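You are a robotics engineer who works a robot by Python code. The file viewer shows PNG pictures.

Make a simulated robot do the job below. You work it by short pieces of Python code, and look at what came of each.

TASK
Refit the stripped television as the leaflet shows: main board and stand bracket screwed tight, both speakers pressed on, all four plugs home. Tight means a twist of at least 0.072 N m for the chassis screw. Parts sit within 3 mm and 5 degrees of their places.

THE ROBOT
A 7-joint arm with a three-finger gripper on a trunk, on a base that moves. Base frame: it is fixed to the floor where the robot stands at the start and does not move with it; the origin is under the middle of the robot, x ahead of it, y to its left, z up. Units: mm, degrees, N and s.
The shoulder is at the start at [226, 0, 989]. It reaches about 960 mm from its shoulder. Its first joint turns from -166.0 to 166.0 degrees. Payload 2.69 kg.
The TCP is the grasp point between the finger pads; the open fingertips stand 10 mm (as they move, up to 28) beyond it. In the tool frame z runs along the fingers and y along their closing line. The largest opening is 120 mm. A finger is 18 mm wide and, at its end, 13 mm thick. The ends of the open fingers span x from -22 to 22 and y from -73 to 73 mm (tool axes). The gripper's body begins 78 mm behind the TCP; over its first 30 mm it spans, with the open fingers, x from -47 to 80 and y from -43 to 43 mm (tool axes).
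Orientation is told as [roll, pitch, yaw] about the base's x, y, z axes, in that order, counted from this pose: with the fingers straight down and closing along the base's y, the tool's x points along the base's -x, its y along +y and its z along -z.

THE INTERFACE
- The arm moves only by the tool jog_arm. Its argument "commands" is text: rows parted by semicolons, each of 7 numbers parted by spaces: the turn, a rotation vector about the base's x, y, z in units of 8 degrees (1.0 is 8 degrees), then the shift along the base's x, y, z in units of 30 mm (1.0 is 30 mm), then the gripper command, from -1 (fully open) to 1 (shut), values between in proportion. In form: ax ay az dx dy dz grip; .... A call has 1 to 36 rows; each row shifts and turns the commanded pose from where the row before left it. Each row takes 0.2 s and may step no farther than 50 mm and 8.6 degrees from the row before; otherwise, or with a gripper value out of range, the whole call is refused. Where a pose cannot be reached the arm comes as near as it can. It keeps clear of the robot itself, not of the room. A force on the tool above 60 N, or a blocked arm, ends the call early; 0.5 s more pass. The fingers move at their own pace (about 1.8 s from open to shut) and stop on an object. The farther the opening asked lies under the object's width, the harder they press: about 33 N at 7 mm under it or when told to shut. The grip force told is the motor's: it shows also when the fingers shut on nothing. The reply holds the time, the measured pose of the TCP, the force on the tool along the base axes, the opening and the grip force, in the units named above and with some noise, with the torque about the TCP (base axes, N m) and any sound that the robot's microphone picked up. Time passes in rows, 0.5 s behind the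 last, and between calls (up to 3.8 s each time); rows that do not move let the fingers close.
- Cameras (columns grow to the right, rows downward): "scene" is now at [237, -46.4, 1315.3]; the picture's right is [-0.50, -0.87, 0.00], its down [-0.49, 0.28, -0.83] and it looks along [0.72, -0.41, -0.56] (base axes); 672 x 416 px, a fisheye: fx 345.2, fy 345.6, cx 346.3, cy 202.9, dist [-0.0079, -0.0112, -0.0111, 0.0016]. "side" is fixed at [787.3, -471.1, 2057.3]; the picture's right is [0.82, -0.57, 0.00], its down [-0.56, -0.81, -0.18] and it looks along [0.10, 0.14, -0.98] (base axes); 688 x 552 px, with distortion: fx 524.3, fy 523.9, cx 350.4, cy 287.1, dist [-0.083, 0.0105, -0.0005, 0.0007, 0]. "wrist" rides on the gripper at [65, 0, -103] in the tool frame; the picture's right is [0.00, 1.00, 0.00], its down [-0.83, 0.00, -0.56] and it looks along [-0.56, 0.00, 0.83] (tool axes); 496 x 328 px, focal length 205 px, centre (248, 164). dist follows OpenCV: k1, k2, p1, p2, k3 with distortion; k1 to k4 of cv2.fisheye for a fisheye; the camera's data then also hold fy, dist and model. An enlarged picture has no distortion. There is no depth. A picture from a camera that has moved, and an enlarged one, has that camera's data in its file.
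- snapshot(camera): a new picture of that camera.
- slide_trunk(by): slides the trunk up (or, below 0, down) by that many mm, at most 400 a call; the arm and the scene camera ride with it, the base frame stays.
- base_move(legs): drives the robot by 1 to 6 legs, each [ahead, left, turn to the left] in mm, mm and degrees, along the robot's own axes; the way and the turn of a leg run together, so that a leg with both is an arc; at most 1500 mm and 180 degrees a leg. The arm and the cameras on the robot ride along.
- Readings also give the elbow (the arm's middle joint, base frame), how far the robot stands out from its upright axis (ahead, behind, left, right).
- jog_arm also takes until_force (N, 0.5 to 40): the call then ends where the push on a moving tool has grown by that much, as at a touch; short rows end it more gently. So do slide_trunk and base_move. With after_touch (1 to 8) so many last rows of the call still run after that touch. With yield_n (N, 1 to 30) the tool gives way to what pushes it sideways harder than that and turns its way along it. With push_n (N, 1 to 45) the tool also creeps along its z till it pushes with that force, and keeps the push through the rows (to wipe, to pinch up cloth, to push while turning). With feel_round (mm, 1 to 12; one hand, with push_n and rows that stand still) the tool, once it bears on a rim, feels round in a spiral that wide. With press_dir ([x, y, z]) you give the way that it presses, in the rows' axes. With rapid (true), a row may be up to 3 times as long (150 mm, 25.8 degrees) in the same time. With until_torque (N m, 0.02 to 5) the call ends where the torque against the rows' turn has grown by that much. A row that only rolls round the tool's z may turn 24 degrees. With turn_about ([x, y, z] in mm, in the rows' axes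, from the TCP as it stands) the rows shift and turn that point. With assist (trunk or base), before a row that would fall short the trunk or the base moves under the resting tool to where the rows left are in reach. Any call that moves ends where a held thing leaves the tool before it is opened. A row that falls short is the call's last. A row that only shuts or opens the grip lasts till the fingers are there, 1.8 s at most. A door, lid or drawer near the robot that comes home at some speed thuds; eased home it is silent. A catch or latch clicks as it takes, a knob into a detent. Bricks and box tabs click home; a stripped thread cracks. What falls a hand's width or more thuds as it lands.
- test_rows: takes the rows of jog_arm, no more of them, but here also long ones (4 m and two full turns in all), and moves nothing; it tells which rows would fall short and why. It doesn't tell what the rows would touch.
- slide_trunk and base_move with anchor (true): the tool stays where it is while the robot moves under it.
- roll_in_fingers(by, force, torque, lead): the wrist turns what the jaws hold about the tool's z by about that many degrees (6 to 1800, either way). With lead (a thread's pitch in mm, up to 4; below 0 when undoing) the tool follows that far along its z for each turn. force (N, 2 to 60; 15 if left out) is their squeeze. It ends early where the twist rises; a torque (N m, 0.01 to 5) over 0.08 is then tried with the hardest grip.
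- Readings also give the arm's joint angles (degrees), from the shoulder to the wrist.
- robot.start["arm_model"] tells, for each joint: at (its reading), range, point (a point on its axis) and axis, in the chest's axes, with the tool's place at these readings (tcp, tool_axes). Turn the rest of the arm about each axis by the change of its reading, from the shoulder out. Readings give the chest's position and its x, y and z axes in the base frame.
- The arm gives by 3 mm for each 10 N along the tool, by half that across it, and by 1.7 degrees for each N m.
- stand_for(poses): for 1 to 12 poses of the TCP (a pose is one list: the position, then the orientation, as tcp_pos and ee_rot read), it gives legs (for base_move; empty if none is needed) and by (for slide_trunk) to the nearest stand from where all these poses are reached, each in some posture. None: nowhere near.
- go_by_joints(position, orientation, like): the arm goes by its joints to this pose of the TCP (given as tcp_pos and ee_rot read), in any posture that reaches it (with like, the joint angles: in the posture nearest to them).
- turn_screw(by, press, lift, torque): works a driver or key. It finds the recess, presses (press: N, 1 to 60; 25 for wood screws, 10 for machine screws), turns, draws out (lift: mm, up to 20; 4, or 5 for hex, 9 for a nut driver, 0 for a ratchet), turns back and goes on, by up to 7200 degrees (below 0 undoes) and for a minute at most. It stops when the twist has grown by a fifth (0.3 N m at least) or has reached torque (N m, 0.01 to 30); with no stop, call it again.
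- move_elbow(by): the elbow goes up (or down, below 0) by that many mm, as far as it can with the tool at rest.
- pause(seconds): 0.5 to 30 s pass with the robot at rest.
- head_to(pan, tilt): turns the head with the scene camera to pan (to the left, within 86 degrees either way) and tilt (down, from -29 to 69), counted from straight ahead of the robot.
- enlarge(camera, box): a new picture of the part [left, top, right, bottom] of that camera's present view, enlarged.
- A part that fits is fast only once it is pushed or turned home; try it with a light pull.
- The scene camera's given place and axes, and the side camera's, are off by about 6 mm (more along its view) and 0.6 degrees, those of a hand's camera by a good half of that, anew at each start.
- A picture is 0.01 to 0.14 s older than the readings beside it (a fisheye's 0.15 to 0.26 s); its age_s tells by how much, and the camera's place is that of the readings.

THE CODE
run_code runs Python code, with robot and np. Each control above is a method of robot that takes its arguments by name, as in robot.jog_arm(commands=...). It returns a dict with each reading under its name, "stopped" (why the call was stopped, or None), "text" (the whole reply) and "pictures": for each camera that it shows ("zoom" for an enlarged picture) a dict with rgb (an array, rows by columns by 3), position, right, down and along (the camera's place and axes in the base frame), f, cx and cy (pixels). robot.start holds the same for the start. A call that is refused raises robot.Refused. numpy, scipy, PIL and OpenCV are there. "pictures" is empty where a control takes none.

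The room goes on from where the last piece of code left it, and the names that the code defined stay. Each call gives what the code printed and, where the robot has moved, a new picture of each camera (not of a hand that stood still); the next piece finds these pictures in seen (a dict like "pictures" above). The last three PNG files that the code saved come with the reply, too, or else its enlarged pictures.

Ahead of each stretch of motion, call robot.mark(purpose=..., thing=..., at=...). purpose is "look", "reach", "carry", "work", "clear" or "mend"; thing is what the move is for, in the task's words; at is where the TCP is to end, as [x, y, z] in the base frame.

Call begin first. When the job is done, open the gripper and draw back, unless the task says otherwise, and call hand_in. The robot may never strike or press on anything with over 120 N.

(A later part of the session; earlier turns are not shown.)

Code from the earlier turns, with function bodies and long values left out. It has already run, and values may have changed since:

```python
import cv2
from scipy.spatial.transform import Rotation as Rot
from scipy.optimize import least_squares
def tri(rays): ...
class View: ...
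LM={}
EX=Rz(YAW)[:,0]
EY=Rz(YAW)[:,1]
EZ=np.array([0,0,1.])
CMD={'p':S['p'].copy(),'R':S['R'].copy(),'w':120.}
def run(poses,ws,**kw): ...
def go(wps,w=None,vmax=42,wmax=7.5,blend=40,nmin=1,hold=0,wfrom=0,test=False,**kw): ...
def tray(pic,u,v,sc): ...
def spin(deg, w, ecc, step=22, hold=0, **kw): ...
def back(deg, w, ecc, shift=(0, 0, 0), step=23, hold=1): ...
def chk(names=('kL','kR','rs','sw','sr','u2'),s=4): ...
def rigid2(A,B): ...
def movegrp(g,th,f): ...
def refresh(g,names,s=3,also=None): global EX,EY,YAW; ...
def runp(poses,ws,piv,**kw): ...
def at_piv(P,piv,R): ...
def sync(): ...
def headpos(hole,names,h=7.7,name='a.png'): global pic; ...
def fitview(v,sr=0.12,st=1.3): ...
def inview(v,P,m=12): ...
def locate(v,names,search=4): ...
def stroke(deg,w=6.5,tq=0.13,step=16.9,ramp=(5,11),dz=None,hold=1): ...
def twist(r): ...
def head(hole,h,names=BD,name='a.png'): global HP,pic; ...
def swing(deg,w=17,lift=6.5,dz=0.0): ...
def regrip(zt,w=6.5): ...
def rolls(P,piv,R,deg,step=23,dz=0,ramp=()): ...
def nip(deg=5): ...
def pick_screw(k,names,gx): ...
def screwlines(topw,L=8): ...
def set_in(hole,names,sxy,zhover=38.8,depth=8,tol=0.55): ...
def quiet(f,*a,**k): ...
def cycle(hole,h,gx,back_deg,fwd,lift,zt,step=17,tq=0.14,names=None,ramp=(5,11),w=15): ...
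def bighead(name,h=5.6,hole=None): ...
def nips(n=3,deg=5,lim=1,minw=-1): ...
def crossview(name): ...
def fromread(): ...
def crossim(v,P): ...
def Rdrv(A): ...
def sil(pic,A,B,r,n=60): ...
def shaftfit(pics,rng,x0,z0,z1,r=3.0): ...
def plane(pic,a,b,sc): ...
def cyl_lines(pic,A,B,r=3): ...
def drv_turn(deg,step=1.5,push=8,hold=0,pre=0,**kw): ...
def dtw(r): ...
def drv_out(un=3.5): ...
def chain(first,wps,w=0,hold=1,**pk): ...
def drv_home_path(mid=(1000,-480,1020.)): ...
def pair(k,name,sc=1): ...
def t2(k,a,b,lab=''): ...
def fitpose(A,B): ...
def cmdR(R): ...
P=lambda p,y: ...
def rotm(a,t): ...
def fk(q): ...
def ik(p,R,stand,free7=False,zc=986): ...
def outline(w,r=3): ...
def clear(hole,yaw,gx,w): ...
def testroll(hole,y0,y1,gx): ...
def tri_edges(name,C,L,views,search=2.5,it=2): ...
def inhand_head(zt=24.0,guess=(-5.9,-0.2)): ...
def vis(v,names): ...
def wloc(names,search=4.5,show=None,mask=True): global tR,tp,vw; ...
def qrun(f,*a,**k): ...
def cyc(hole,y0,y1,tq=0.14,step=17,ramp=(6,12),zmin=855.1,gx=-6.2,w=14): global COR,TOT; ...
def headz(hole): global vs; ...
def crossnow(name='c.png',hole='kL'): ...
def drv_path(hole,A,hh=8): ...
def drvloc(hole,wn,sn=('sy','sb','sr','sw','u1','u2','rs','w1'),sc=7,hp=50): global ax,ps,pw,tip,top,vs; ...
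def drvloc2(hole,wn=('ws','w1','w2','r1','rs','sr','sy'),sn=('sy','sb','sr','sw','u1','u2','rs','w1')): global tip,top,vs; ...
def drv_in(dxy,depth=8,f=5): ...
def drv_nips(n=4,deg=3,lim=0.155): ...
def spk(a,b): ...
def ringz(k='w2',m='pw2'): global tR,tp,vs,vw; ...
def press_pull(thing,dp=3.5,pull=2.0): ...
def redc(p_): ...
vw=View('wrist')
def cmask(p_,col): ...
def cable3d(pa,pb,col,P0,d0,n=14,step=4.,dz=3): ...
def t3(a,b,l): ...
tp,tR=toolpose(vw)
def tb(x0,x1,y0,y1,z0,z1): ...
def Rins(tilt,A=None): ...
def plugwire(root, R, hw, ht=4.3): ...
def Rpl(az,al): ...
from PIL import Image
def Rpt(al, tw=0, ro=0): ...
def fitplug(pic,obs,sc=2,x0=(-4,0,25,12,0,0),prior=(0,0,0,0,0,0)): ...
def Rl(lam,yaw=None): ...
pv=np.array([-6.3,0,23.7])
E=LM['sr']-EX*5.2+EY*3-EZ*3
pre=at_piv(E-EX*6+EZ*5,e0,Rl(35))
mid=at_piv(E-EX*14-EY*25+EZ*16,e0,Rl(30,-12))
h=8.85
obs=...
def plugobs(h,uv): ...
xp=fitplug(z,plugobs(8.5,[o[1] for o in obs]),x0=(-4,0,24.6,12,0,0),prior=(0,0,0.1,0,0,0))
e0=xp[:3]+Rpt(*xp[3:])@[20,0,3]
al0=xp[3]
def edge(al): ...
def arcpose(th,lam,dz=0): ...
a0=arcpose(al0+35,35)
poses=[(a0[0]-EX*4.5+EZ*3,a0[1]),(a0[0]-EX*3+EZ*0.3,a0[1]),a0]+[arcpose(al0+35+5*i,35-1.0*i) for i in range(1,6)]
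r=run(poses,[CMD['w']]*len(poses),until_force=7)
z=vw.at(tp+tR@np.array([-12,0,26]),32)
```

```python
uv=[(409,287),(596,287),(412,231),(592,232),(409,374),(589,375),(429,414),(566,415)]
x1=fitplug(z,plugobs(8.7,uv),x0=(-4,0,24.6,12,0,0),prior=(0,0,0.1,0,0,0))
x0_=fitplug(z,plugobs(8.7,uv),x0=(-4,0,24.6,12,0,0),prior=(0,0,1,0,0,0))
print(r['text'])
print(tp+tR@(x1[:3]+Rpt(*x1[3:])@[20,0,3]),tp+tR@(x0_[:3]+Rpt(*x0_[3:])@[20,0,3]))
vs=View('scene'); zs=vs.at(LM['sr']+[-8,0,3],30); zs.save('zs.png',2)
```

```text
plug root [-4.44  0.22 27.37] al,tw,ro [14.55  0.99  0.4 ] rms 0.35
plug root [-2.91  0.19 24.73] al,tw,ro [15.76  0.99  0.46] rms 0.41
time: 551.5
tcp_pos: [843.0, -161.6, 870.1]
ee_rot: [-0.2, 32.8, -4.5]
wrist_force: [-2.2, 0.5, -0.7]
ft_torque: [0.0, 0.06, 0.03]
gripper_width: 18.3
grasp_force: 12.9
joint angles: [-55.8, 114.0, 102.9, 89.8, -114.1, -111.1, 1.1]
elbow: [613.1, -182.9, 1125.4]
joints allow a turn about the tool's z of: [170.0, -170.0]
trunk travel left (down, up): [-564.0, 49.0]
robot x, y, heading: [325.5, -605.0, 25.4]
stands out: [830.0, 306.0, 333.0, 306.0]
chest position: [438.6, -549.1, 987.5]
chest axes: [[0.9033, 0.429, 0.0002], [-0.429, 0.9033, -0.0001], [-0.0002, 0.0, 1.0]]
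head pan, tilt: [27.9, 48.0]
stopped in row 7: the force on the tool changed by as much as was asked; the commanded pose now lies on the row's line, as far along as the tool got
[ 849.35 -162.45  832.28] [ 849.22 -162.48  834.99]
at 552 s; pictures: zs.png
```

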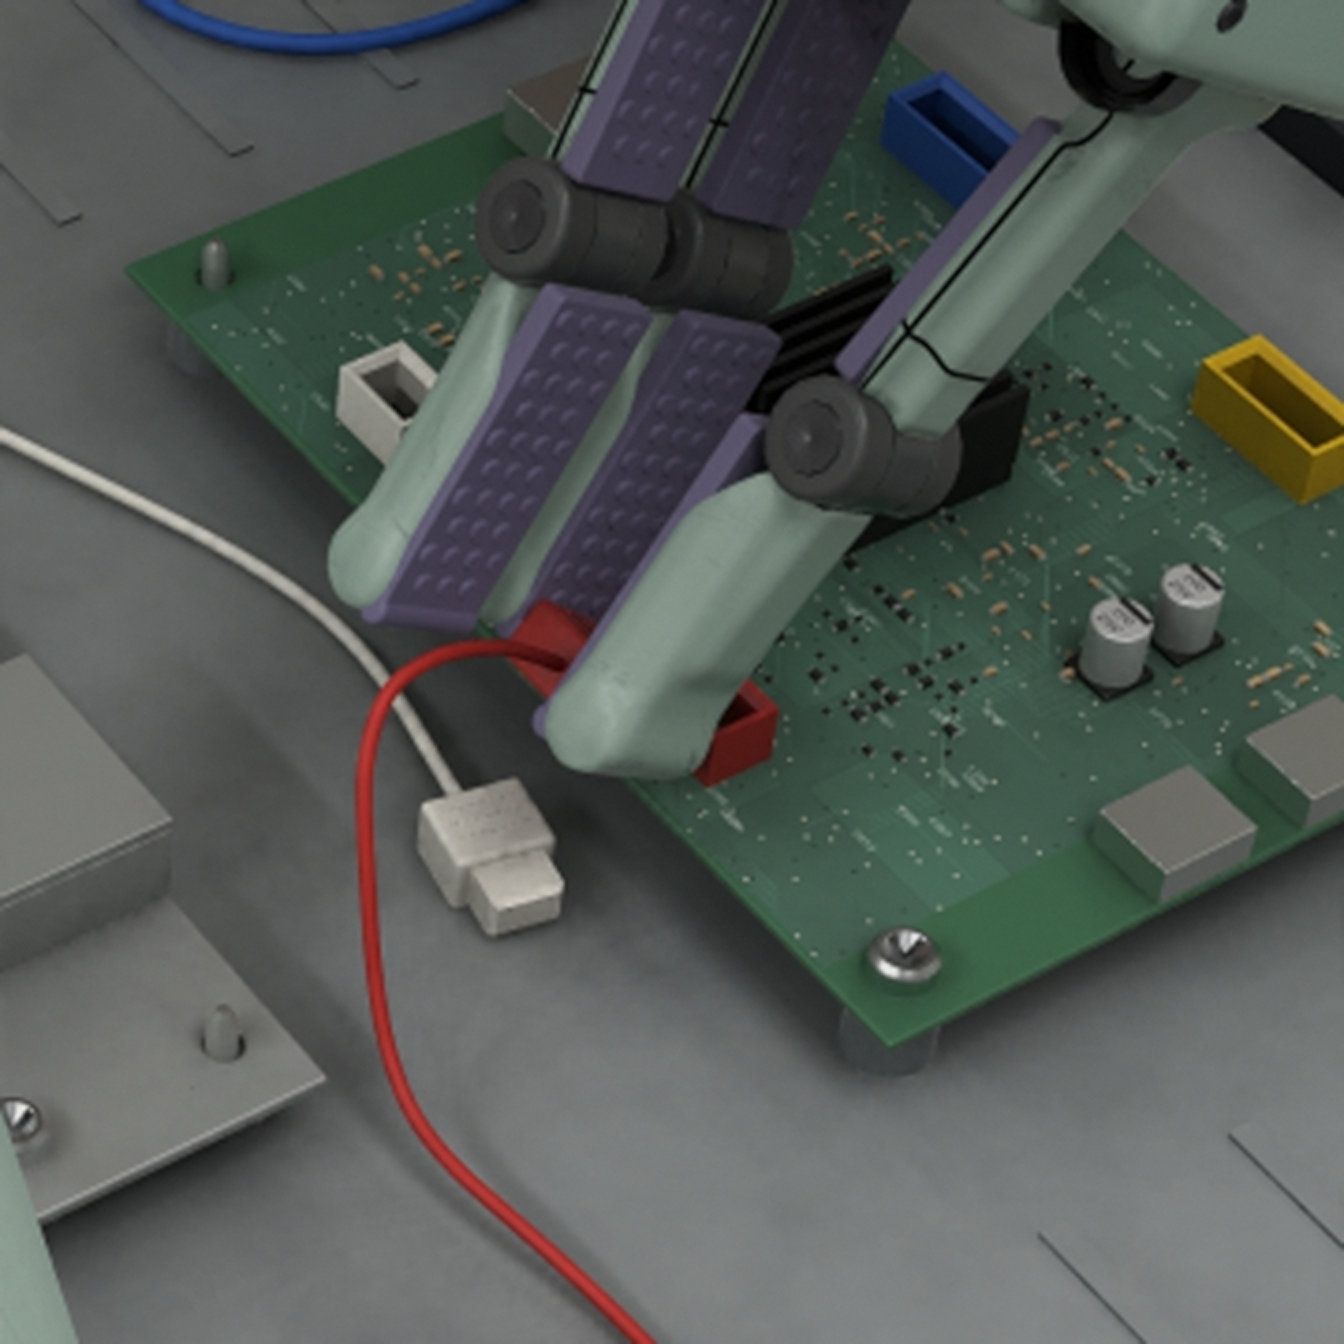

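```python
locate(vs,['nT','sy','u2','rT'])
Pa,ea=tri([z.ray(595,287,2),zs.ray(543,600,2)]); Pb,eb=tri([z.ray(502,258,2),zs.ray(566,665,2)])
print(tR.T@(Pa-tp),ea,tR.T@(Pb-tp),eb)
def wire(x,hw): return plugwire(tp+tR@x[:3],tR@Rpt(*x[3:]),hw)
z2=vs.at(tp+tR@x0_[:3],12); z2.save('a.png',1.4,lines=wire(x0_,8.7)); z2.save('b.png',1.4,lines=wire(x1,8.7))
```

```text
view scene 288 d [ 0.03 -0.09 -0.09  1.71  0.97 -0.21] {'sy': 0.04, 'u2': 0.06, 'rT': 0.03} of 4
[-4.86  8.73 22.35] [np.float64(0.13642272431514244), np.float64(0.13642272431531052)] [-3.94  0.02 26.06] [np.float64(0.2634887626512054), np.float64(0.2634887626510421)]
at 552 s; pictures: a.png, b.png
```

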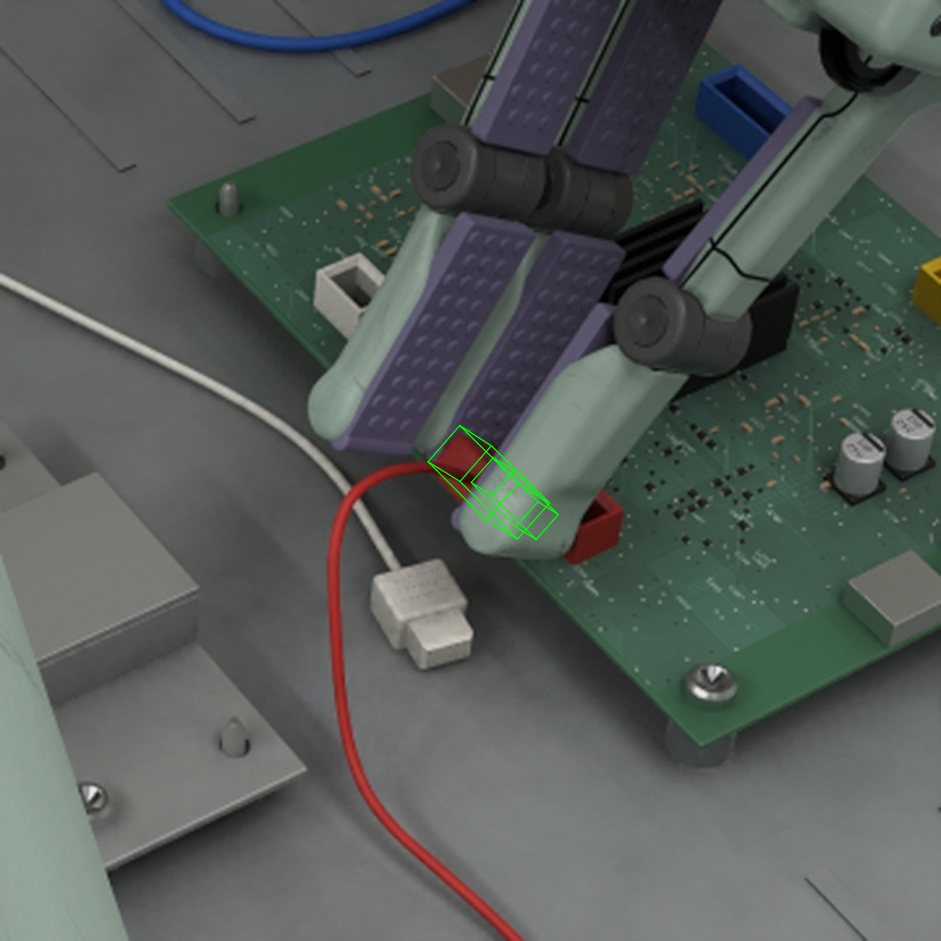

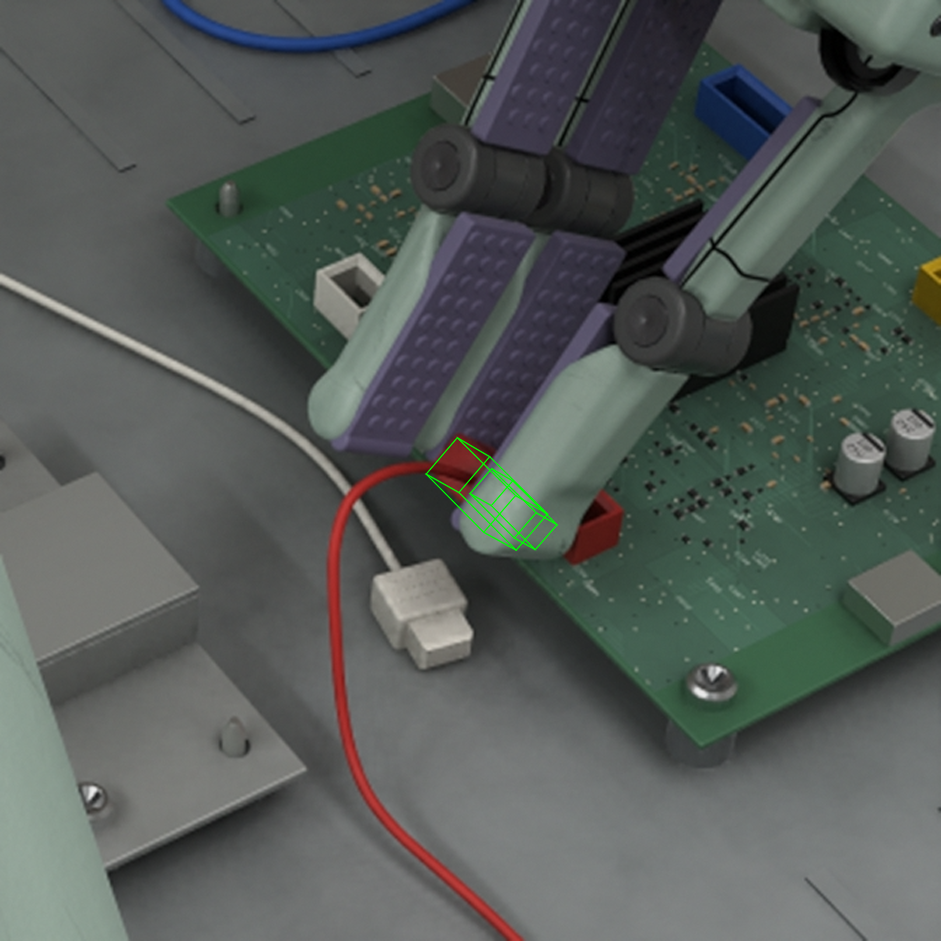

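```python
xp=np.array([-3.9,0.15,26.3,15,1,0.4]); pv=np.array([-6.3,0,25.0])
e0=xp[:3]+Rpt(*xp[3:])@[20,0,3]; al0=xp[3]; E=tp+tR@e0; print(E)
sync(); CMD['R']=tR.copy()
E=E-EY*0.7
poses=[arcpose(al0+33+4*i,33,dz=-0.12*i) for i in range(1,7)]
print([np.round(p[0]-CMD['p'],1) for p in poses])
r=run(poses,[CMD['w']]*len(poses),until_force=8.5)
wloc(['lT','rT','r1','w2','nT'],mask=False)
z=vw.at(tp+tR@np.array([-12,0,26]),32); z.save('z.png',2)
vs=View('scene'); locate(vs,['sy','u2','rT']); zs=vs.at(tp+tR@pv,20); zs.save('zs.png',1.5)
```

```text
[ 849.37 -162.53  833.35]
[array([ 1.1, -0.8,  0.8]), array([ 2. , -0.8,  1.5]), array([ 3.1, -0.9,  2.1]), array([ 4.1, -1. ,  2.6]), array([ 5.2, -1.1,  3.1]), array([ 6.4, -1.2,  3.5])]
t=553.1 p=[ 847.2 -162.7  872.8] e=[-0.2 33.  -4.7] F=[-7.2 -0.3  1.3] M=[0.01 0.3  0.03] w=18.3 g=13.5 q=[ -55.  114.  103.   89. -114. -112.    1.] chest=[ 437.7 -547.2  987.7]
    joints allow a turn about the tool's z of: [170.0, -170.0]
    aim [ 851.02 -163.14  873.81] err [-3.82  0.44 -1.01] [-0.17  0.01 -0.09]
view wrist 289 d [-0.06  0.05 -0.02  0.57  0.82 -0.8 ] {'lT': 0.02, 'rT': 0.13, 'r1': 0.14, 'w2': 0.1, 'nT': 0.15} of 5
tool [ 848.73 -162.76  873.81] [-0.06 33.03 -4.38] cmd-tool [ 2.29 -0.38  0.  ]
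view scene 290 d [ 0.04 -0.06 -0.12  1.33  0.88  0.44] {'sy': 0.06, 'u2': 0.07} of 3
at 553 s; pictures: scene, wrist, side, z.png, zs.png
```

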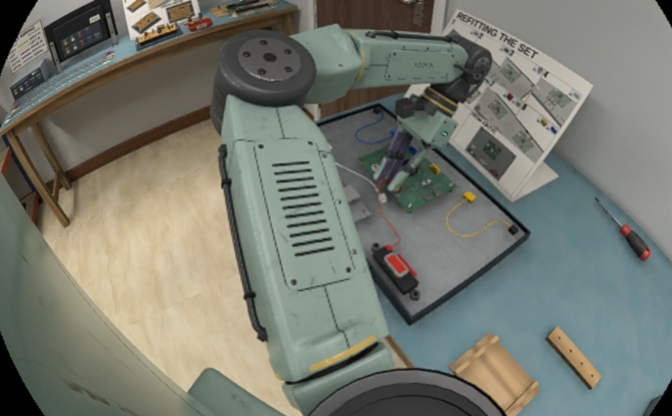

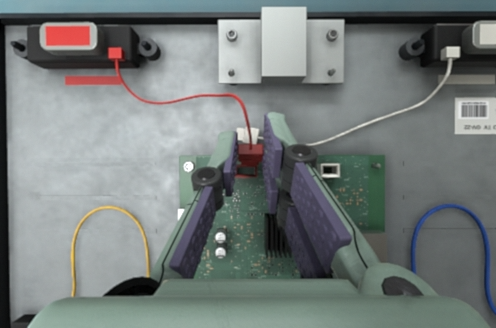

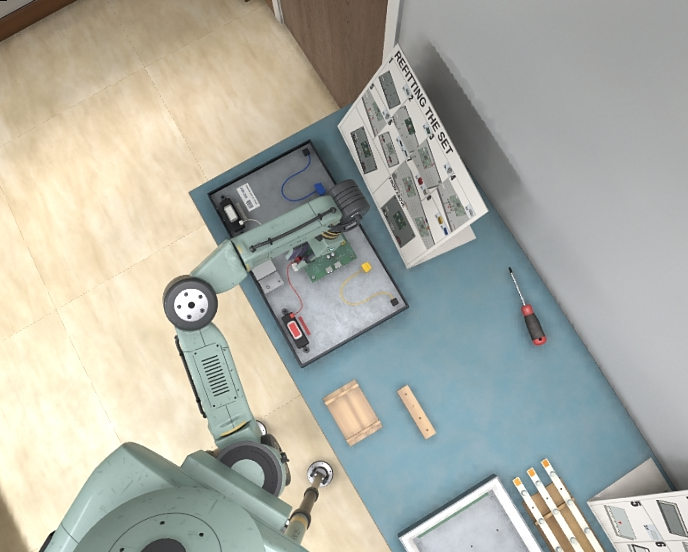

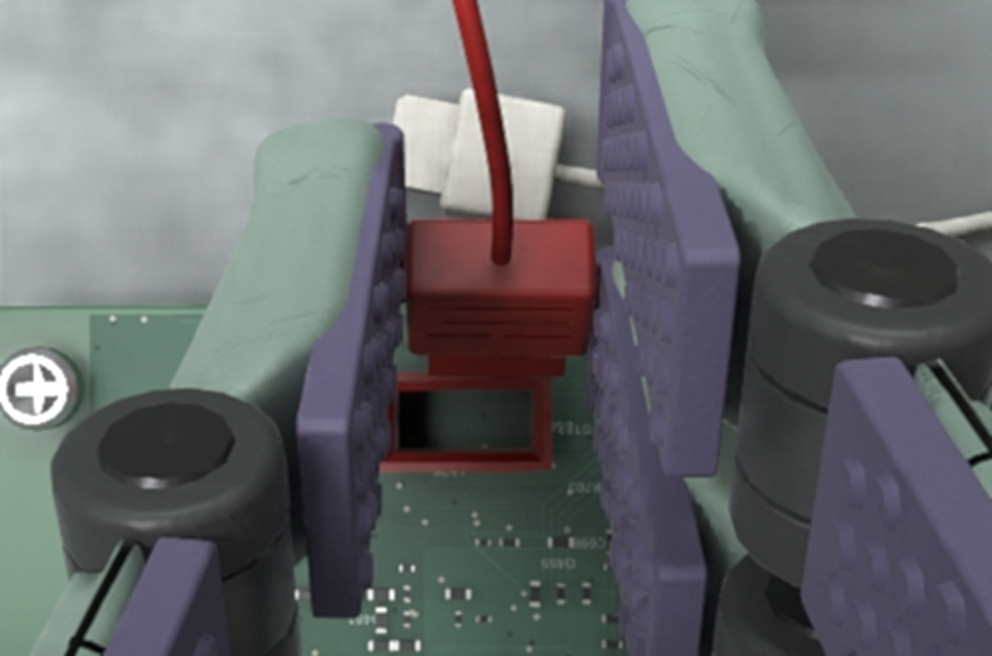

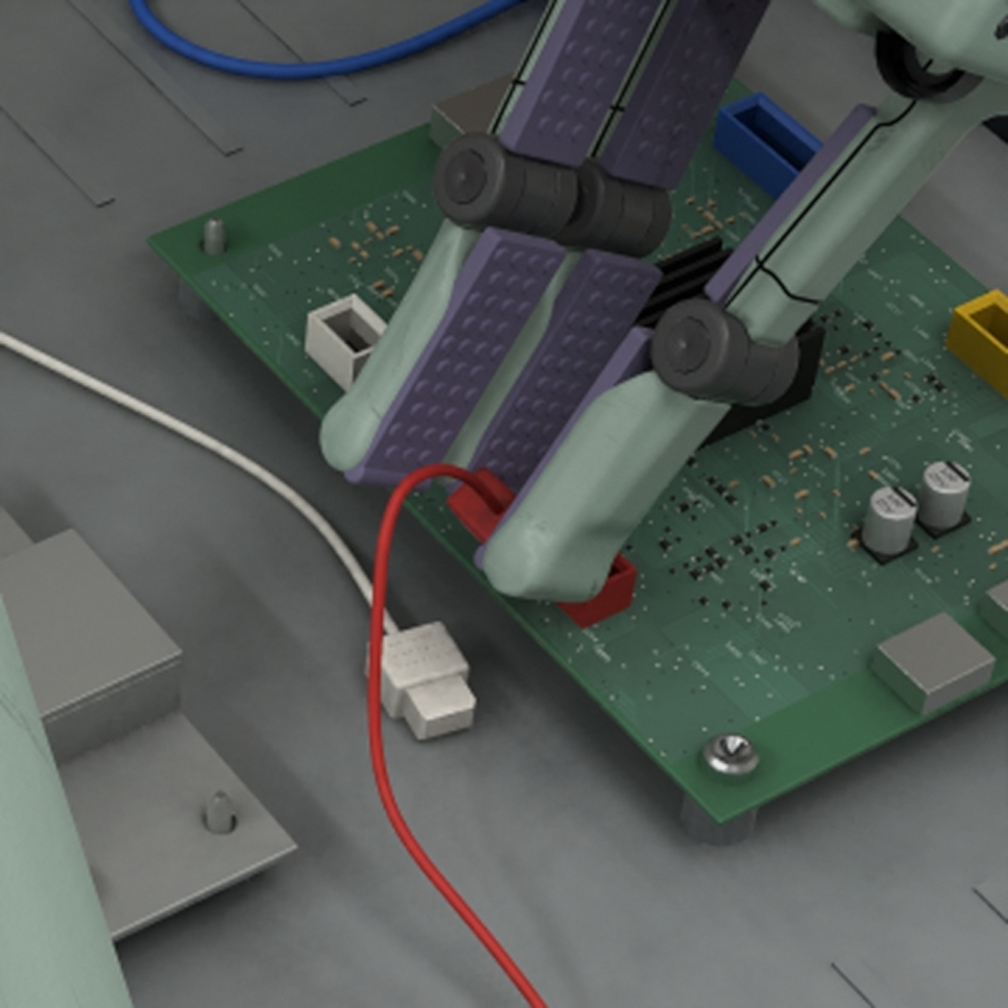

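```python
def fit2(h,uv,sobs=(),sc=2,ssc=1.5,x0=(-4,0,26,30,0,0),extra=(),prior=(0,0,0.02,0,0,0.02)):
    ob=[(q,tray(z,u,v,sc)) for q,(u,v) in plugobs(h,uv)+list(extra)]
    for q,(u,v) in sobs:
        o,d=zs.ray(u,v,ssc); ob+=[(q,(tR.T@(o-tp),tR.T@d))]*2
    def res(x):
        R=Rpt(*x[3:]); out=[]
        for q,(o,d) in ob:
            P=x[:3]+R@np.array(q,float)-o; out+=list(P-d*(P@d))
        return np.r_[out,(x-np.array(x0))*np.array(prior)]
    s=least_squares(res,np.array(x0,float)); x=s.x; print('plug root',x[:3],'al,tw,ro',x[3:],'rms',np.sqrt(2*s.cost/len(ob)).round(2),'edge',tp+tR@(x[:3]+Rpt(*x[3:])@[20,0,3])); return x
x2=fit2(8.7,[(409,294),(594,296),(408,221),(593,221),(410,353),(586,355),None,None],[((0,8.7,4.35),(484,467)),((0,8.7,-4.35),(448,499))])
zs.save('a.png',1.5,lines=wire(x2,8.7)); z.save('b.png',2,lines=wire(x2,8.7))
```

```text
plug root [-3.49  0.17 25.95] al,tw,ro [29.7   1.08  1.09] rms 0.3 edge [ 849.31 -163.16  833.76]
at 553 s; pictures: a.png, b.png
```

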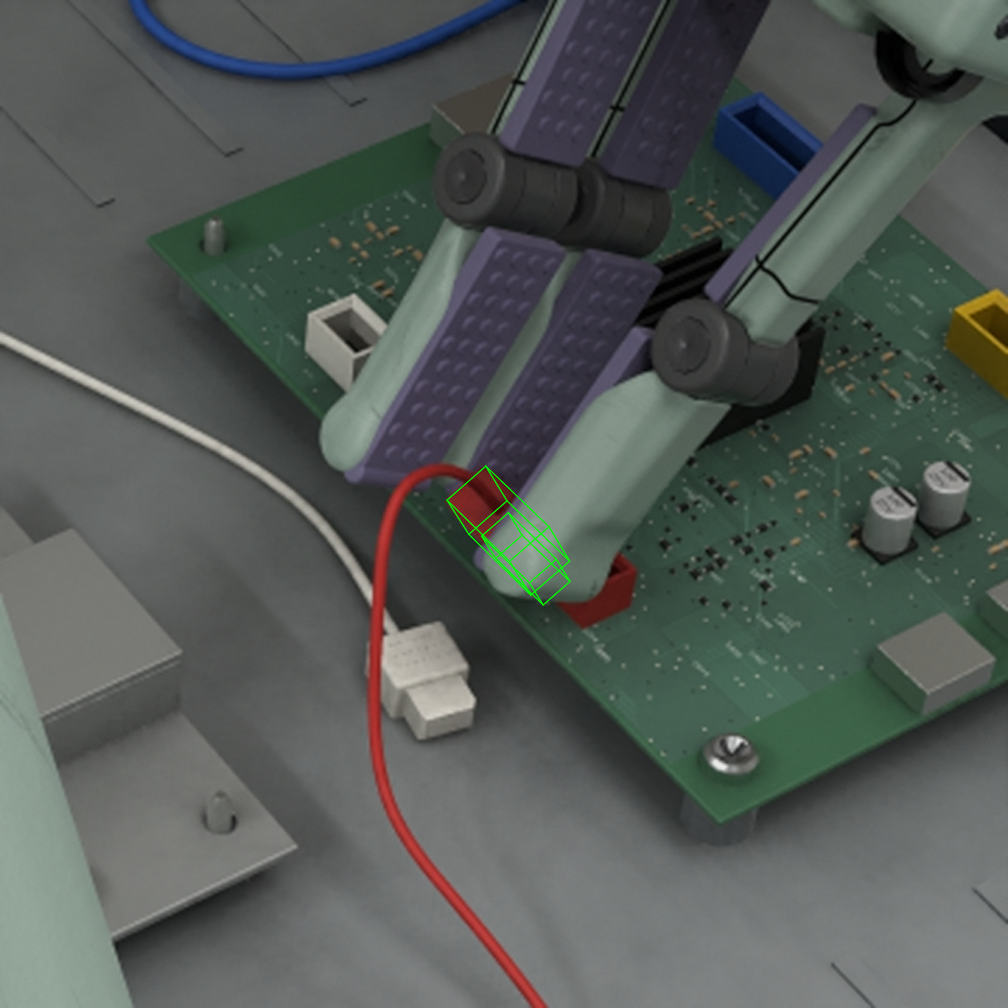

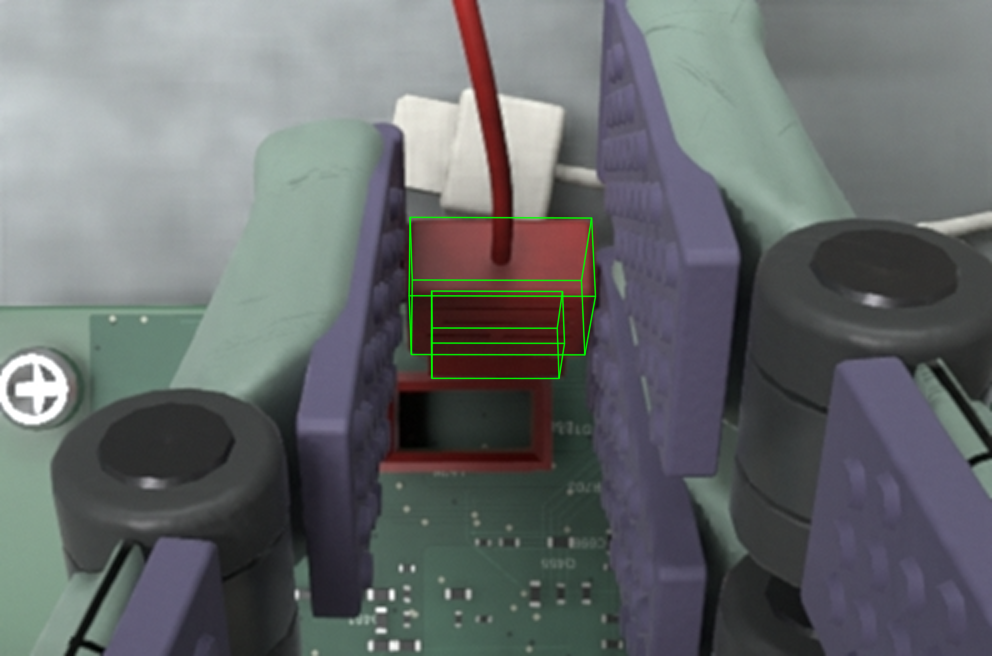

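```python
def plugobs(h,uv):
    Q_=[(0,-h,4.3),(0,h,4.3),(0,-h,-4.3),(0,h,-4.3),(12,-h,4.3),(12,h,4.3),(20,-h+1.85,3),(20,h-1.85,3)]
    return [(q,p) for q,p in zip(Q_,uv) if p is not None]
xp=x2.copy(); pv=np.array([-5.2,0,25.0])
e0=xp[:3]+Rpt(*xp[3:])@[19.6,0,2.8]; al0=xp[3]; E=CMD['p']+CMD['R']@e0
ths=np.linspace(al0+33,91,7)[1:]
poses=[arcpose(t,33,dz=-0.1*(i+1)) for i,t in enumerate(ths)]
pe,Re=poses[-1]
poses+=[(pe,Re),(pe-EX*2.5+EZ*1.0,Re),(pe-EX*2.5+EZ*4,Re),(pe-EX*1+EZ*6.5,Re)]
print([np.round(p[0]-CMD['p'],1) for p in poses])
r=run(poses,[CMD['w']]*len(poses))
def look2(names=('lT','rT','r1','w2','nT'),sn=('sy','u2','rT'),c=(-10,0,28)):
    global z,zs,vs
    wloc(list(names),mask=False)
    z=vw.at(tp+tR@np.array(c,float),32); z.save('z.png',2)
    vs=View('scene'); locate(vs,list(sn)); zs=vs.at(tp+tR@np.array([-6,0,28]),20); zs.save('zs.png',1.5)
look2()
```

```text
[array([ 1.3, -0.1,  0.6]), array([ 2.7, -0.2,  1.1]), array([ 4.2, -0.3,  1.5]), array([ 5.7, -0.4,  1.8]), array([ 7.2, -0.6,  2. ]), array([ 8.7, -0.7,  2. ]), array([ 8.7, -0.7,  2. ]), array([ 6.2, -0.5,  3. ]), array([ 6.2, -0.5,  6. ]), array([ 7.7, -0.6,  8.5])]
t=555.6 p=[ 859.2 -164.4  881.4] e=[-0.3 32.3 -4.9] F=[-0.4  0.1  0.3] M=[0.01 0.   0.01] w=18.3 g=12.5 q=[ -54.  114.  102.   87. -114. -113.    2.] chest=[ 438.2 -547.2  987.5]
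    joints allow a turn about the tool's z of: [170.0, -180.0]
    aim [ 858.72 -163.75  882.32] err [ 0.48 -0.65 -0.92] [-0.31 -0.68 -0.24]
view wrist 291 d [-0.04 -0.01  0.13  1.46 -0.11 -1.02] {'lT': 0.05, 'rT': 0.12, 'r1': 0.13, 'w2': 0.11, 'nT': 0.14} of 5
tool [ 859.93 -163.21  881.18] [-0.17 32.21 -4.53] cmd-tool [-1.21 -0.53  1.14]
view scene 292 d [ 0.05 -0.07 -0.13  1.16  0.85  0.5 ] {'sy': 0.05, 'u2': 0.05} of 3
at 556 s; pictures: scene, wrist, side, z.png, zs.png
```

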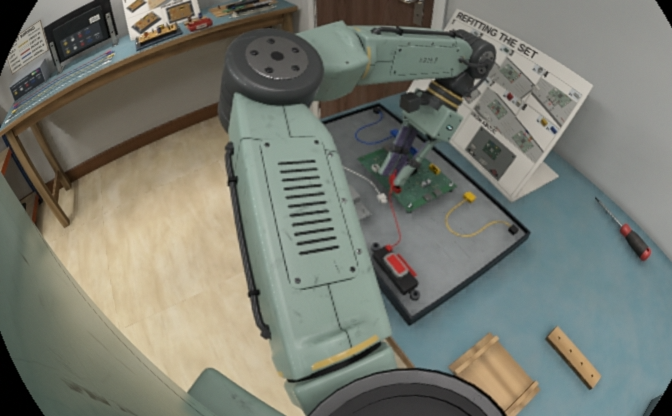

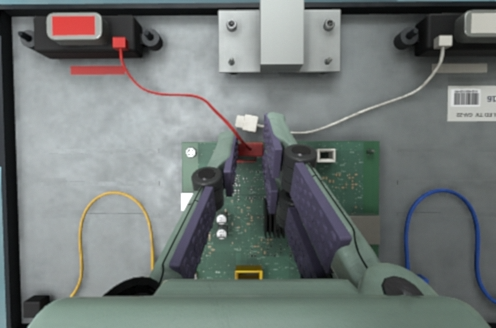

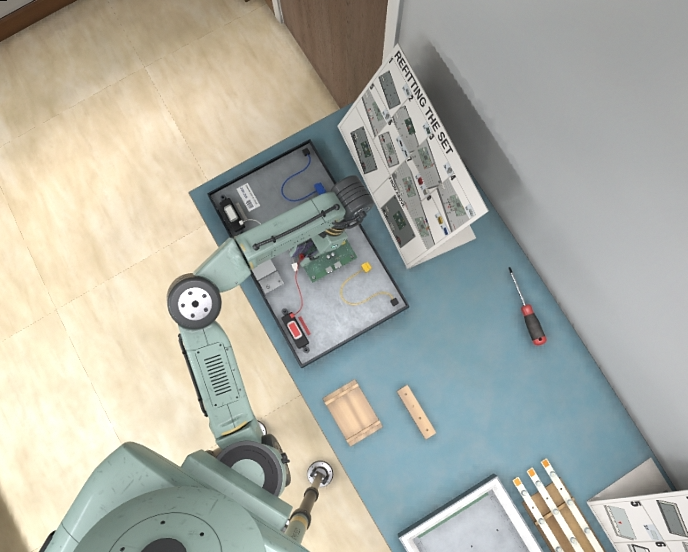

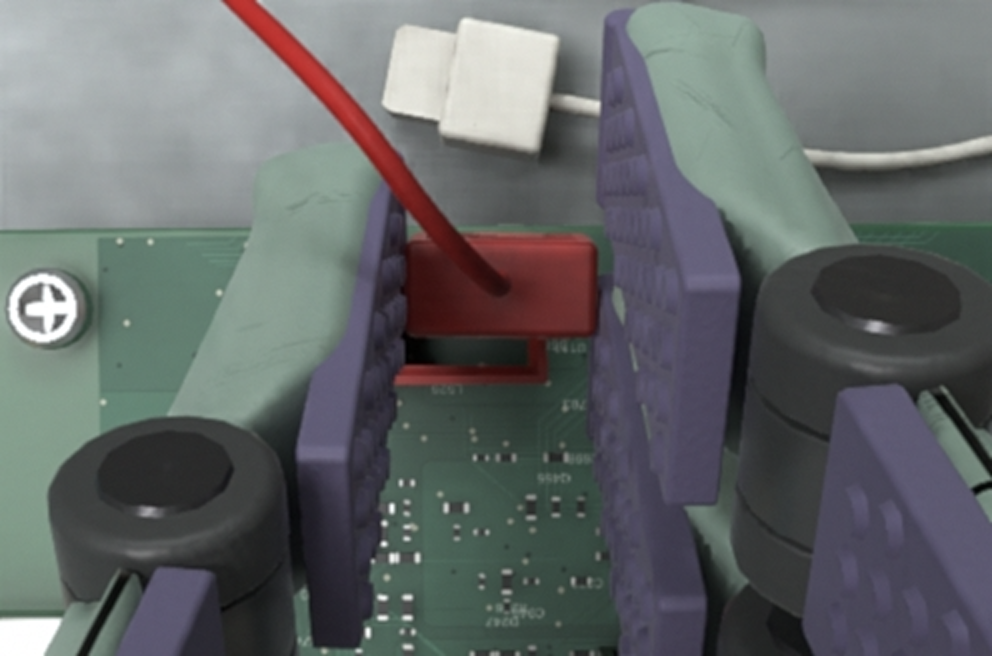

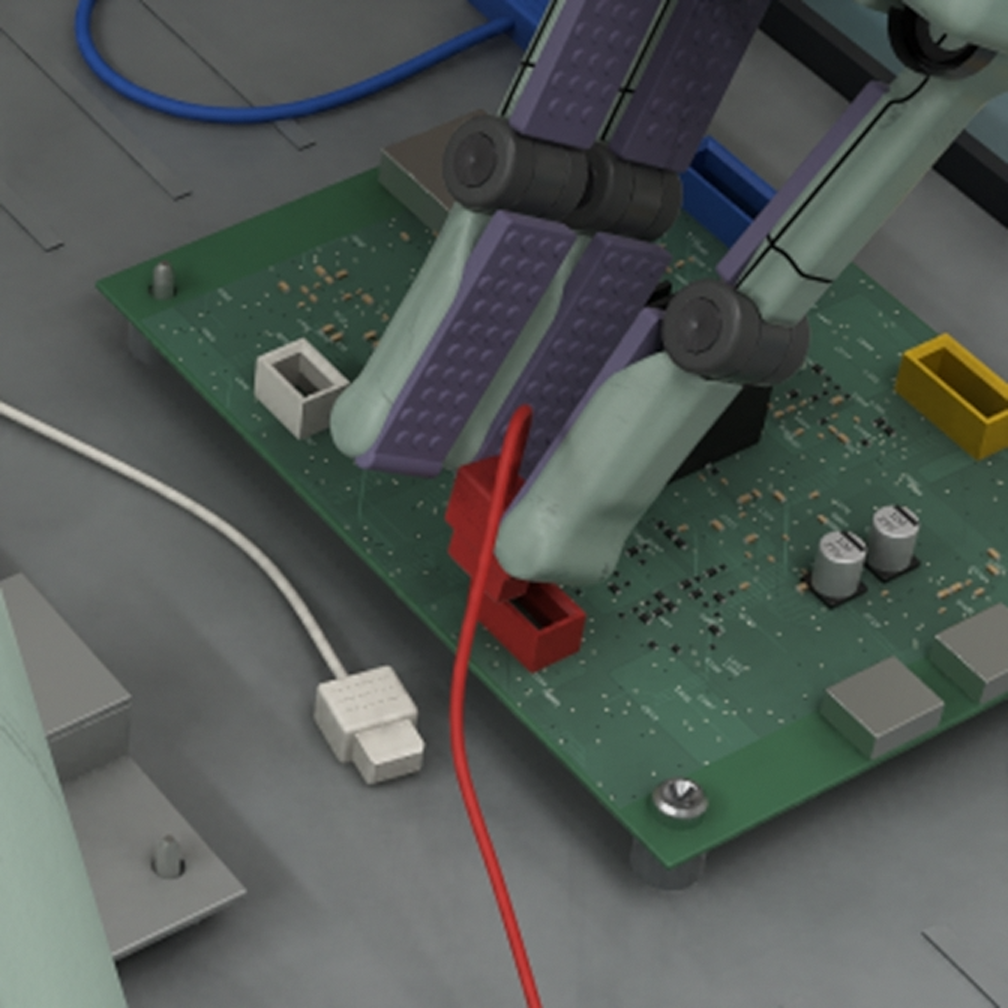

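```python
x3=fit2(8.85,[(408,336),(597,336),(407,240),(596,239),None,None,None,None],[((0,8.85,-4.3),(459,467)),((12,8.85,-4.3),(445,515)),((20,7,-3),(447,553)),((20,-7,-3),(497,603))],x0=(-3,0,25,60,0,0))
zs2=vs.at(tp+tR@np.array([-8,0,35]),12); zs2.save('a.png',2,lines=wire(x3,8.85)); zs2.save('c.png',2); z.save('b.png',2,lines=wire(x3,8.85))
Rw=tR@Rpt(*x3[3:]); print(Rw, tp+tR@x3[:3]+Rw[:,0]*20, LM['sr'])
```

```text
plug root [-3.2   0.07 24.25] al,tw,ro [60.44 -3.02 -4.31] rms 0.32 edge [ 851.98 -160.78  838.92]
[[-0.04  0.07  1.  ]
 [ 0.09  0.99 -0.07]
 [-1.    0.09 -0.04]] [ 848.99 -160.57  839.05] [ 853.42 -167.    836.73]
at 556 s; pictures: a.png, c.png, b.png
```

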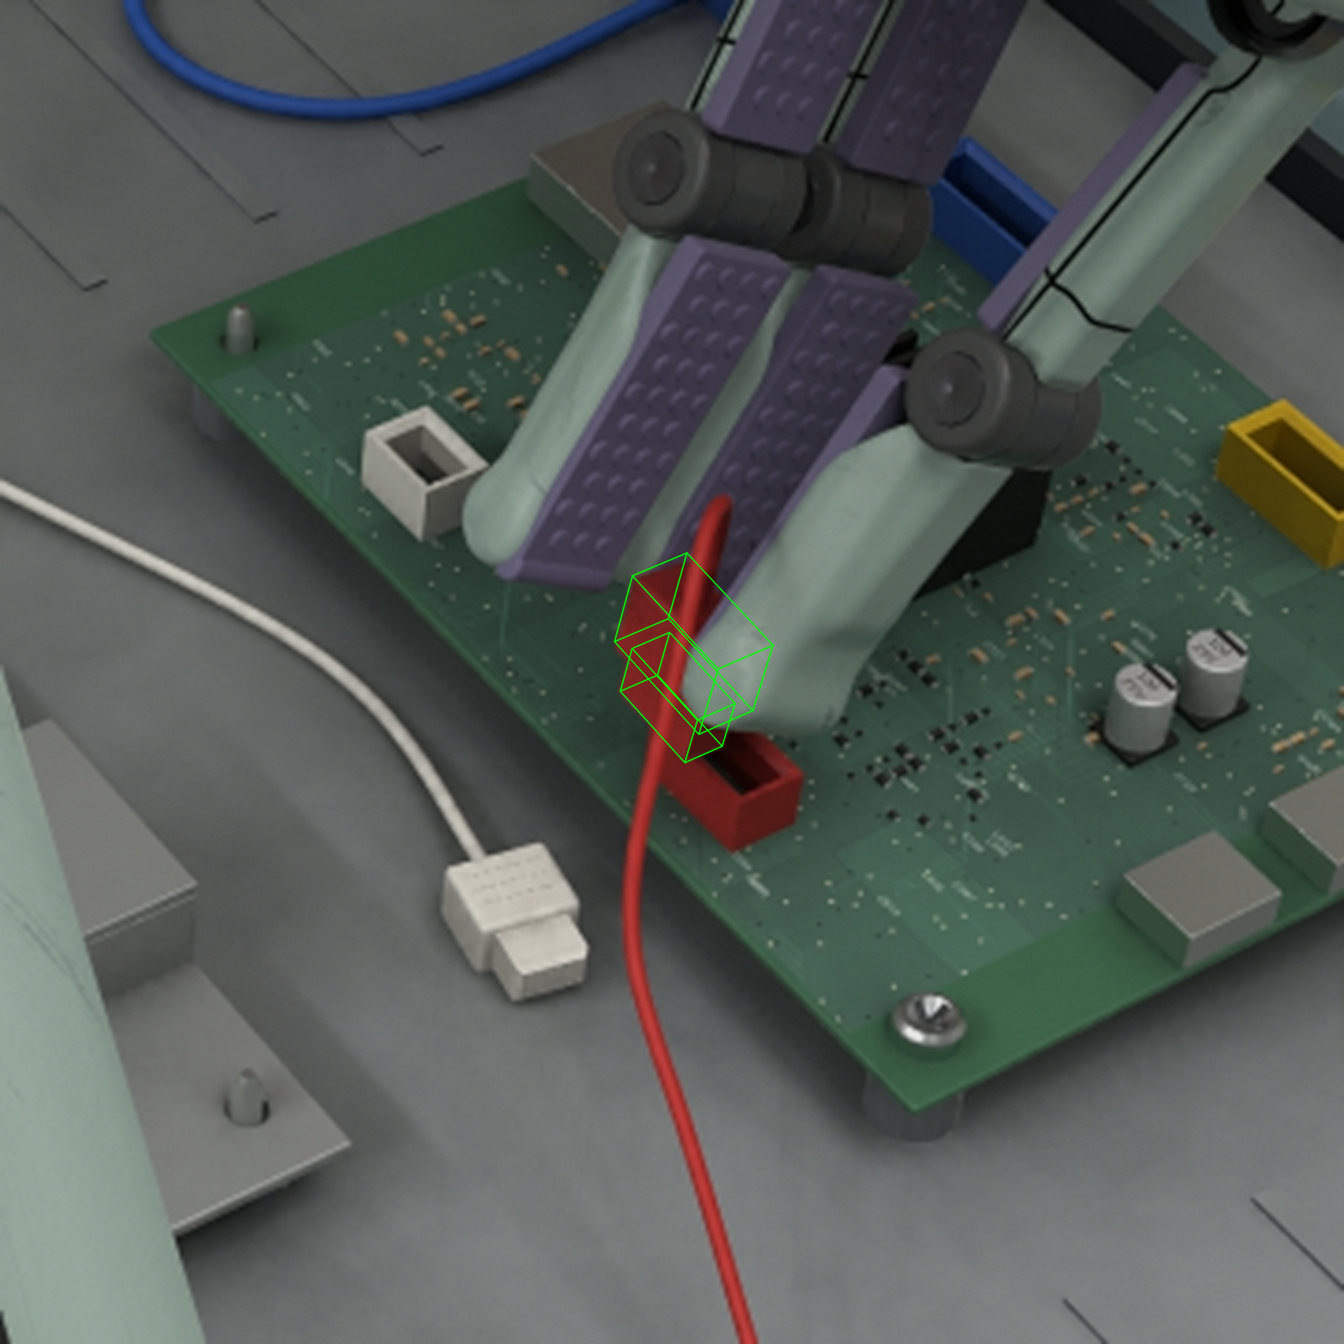

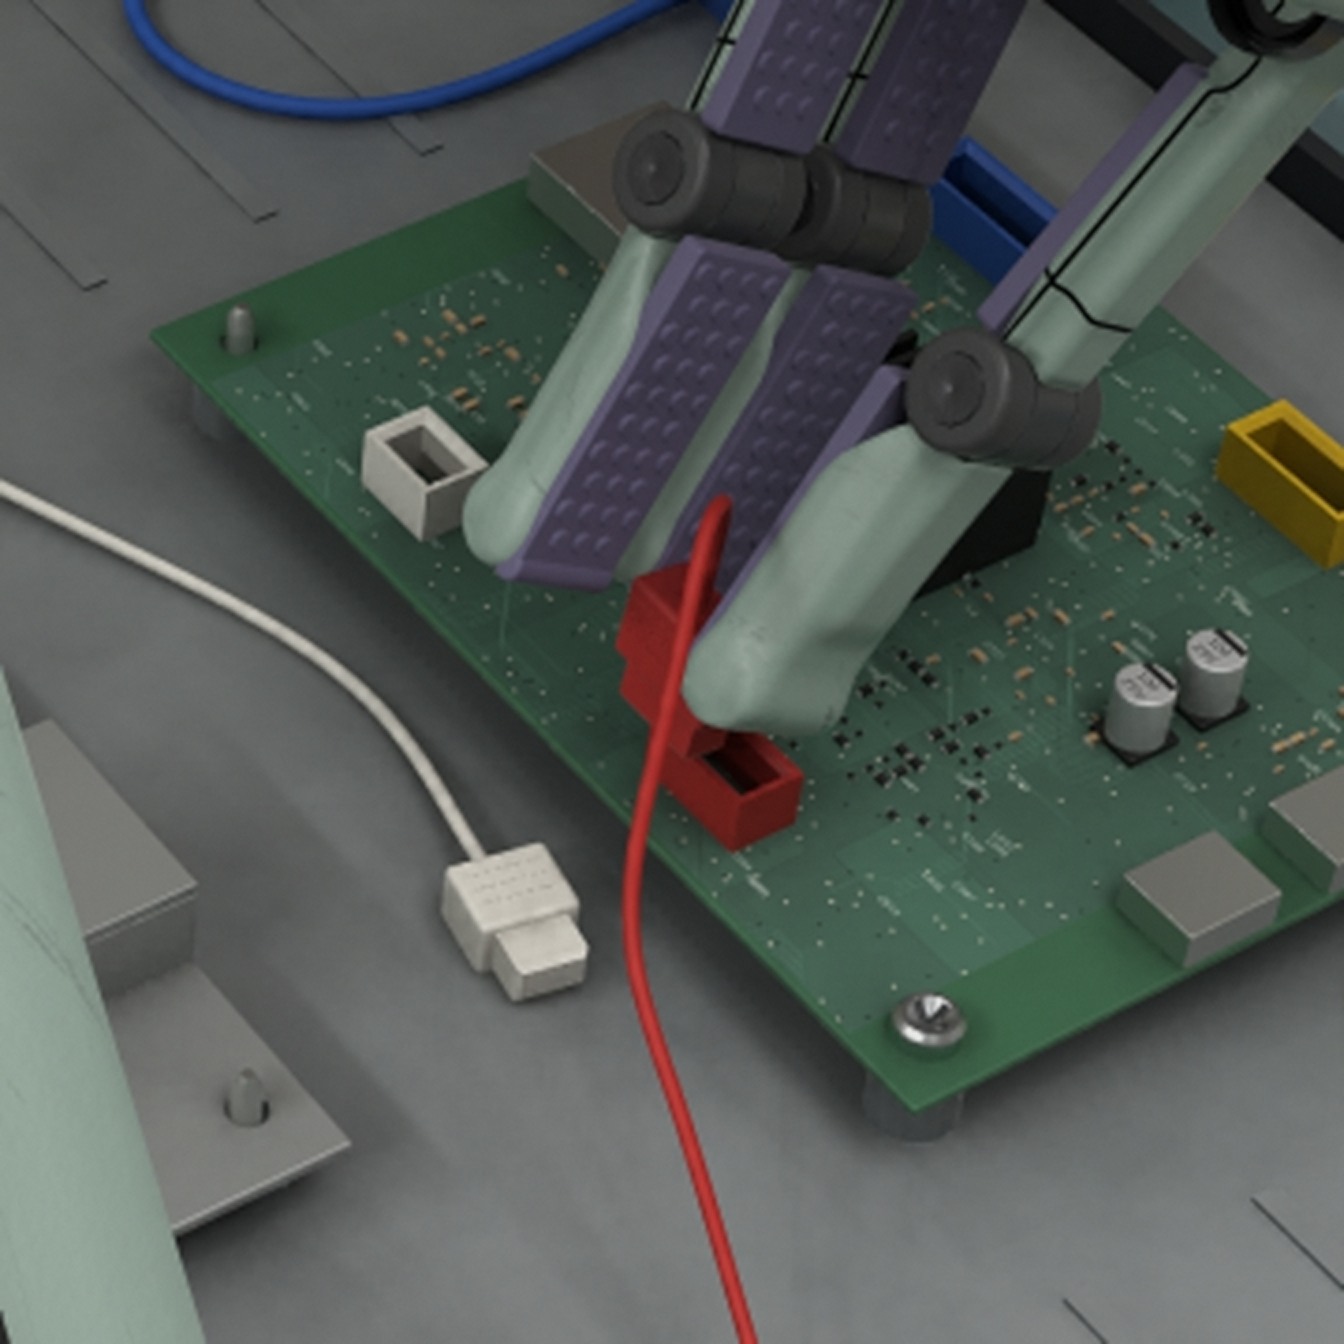

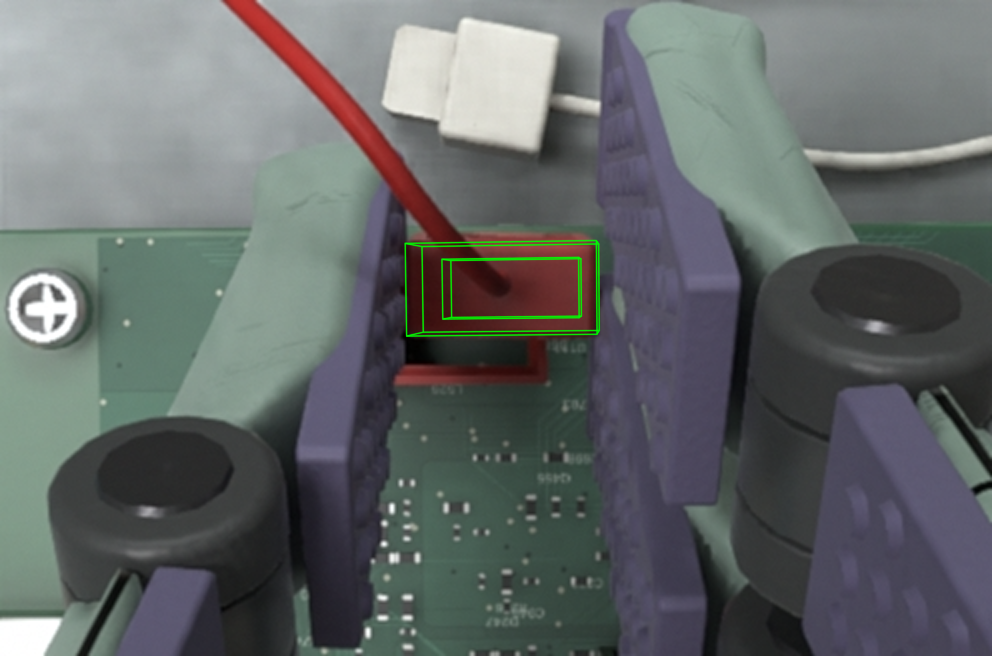

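```python
z=vw.at(tp+tR@x3[:3],12); 
im=cv2.resize(z.rgb,None,fx=3,fy=3,interpolation=cv2.INTER_CUBIC); Image.fromarray((255*(im/255.)**0.7).astype(np.uint8)).save('z.png')
```

```text
at 556 s; pictures: z.png
```

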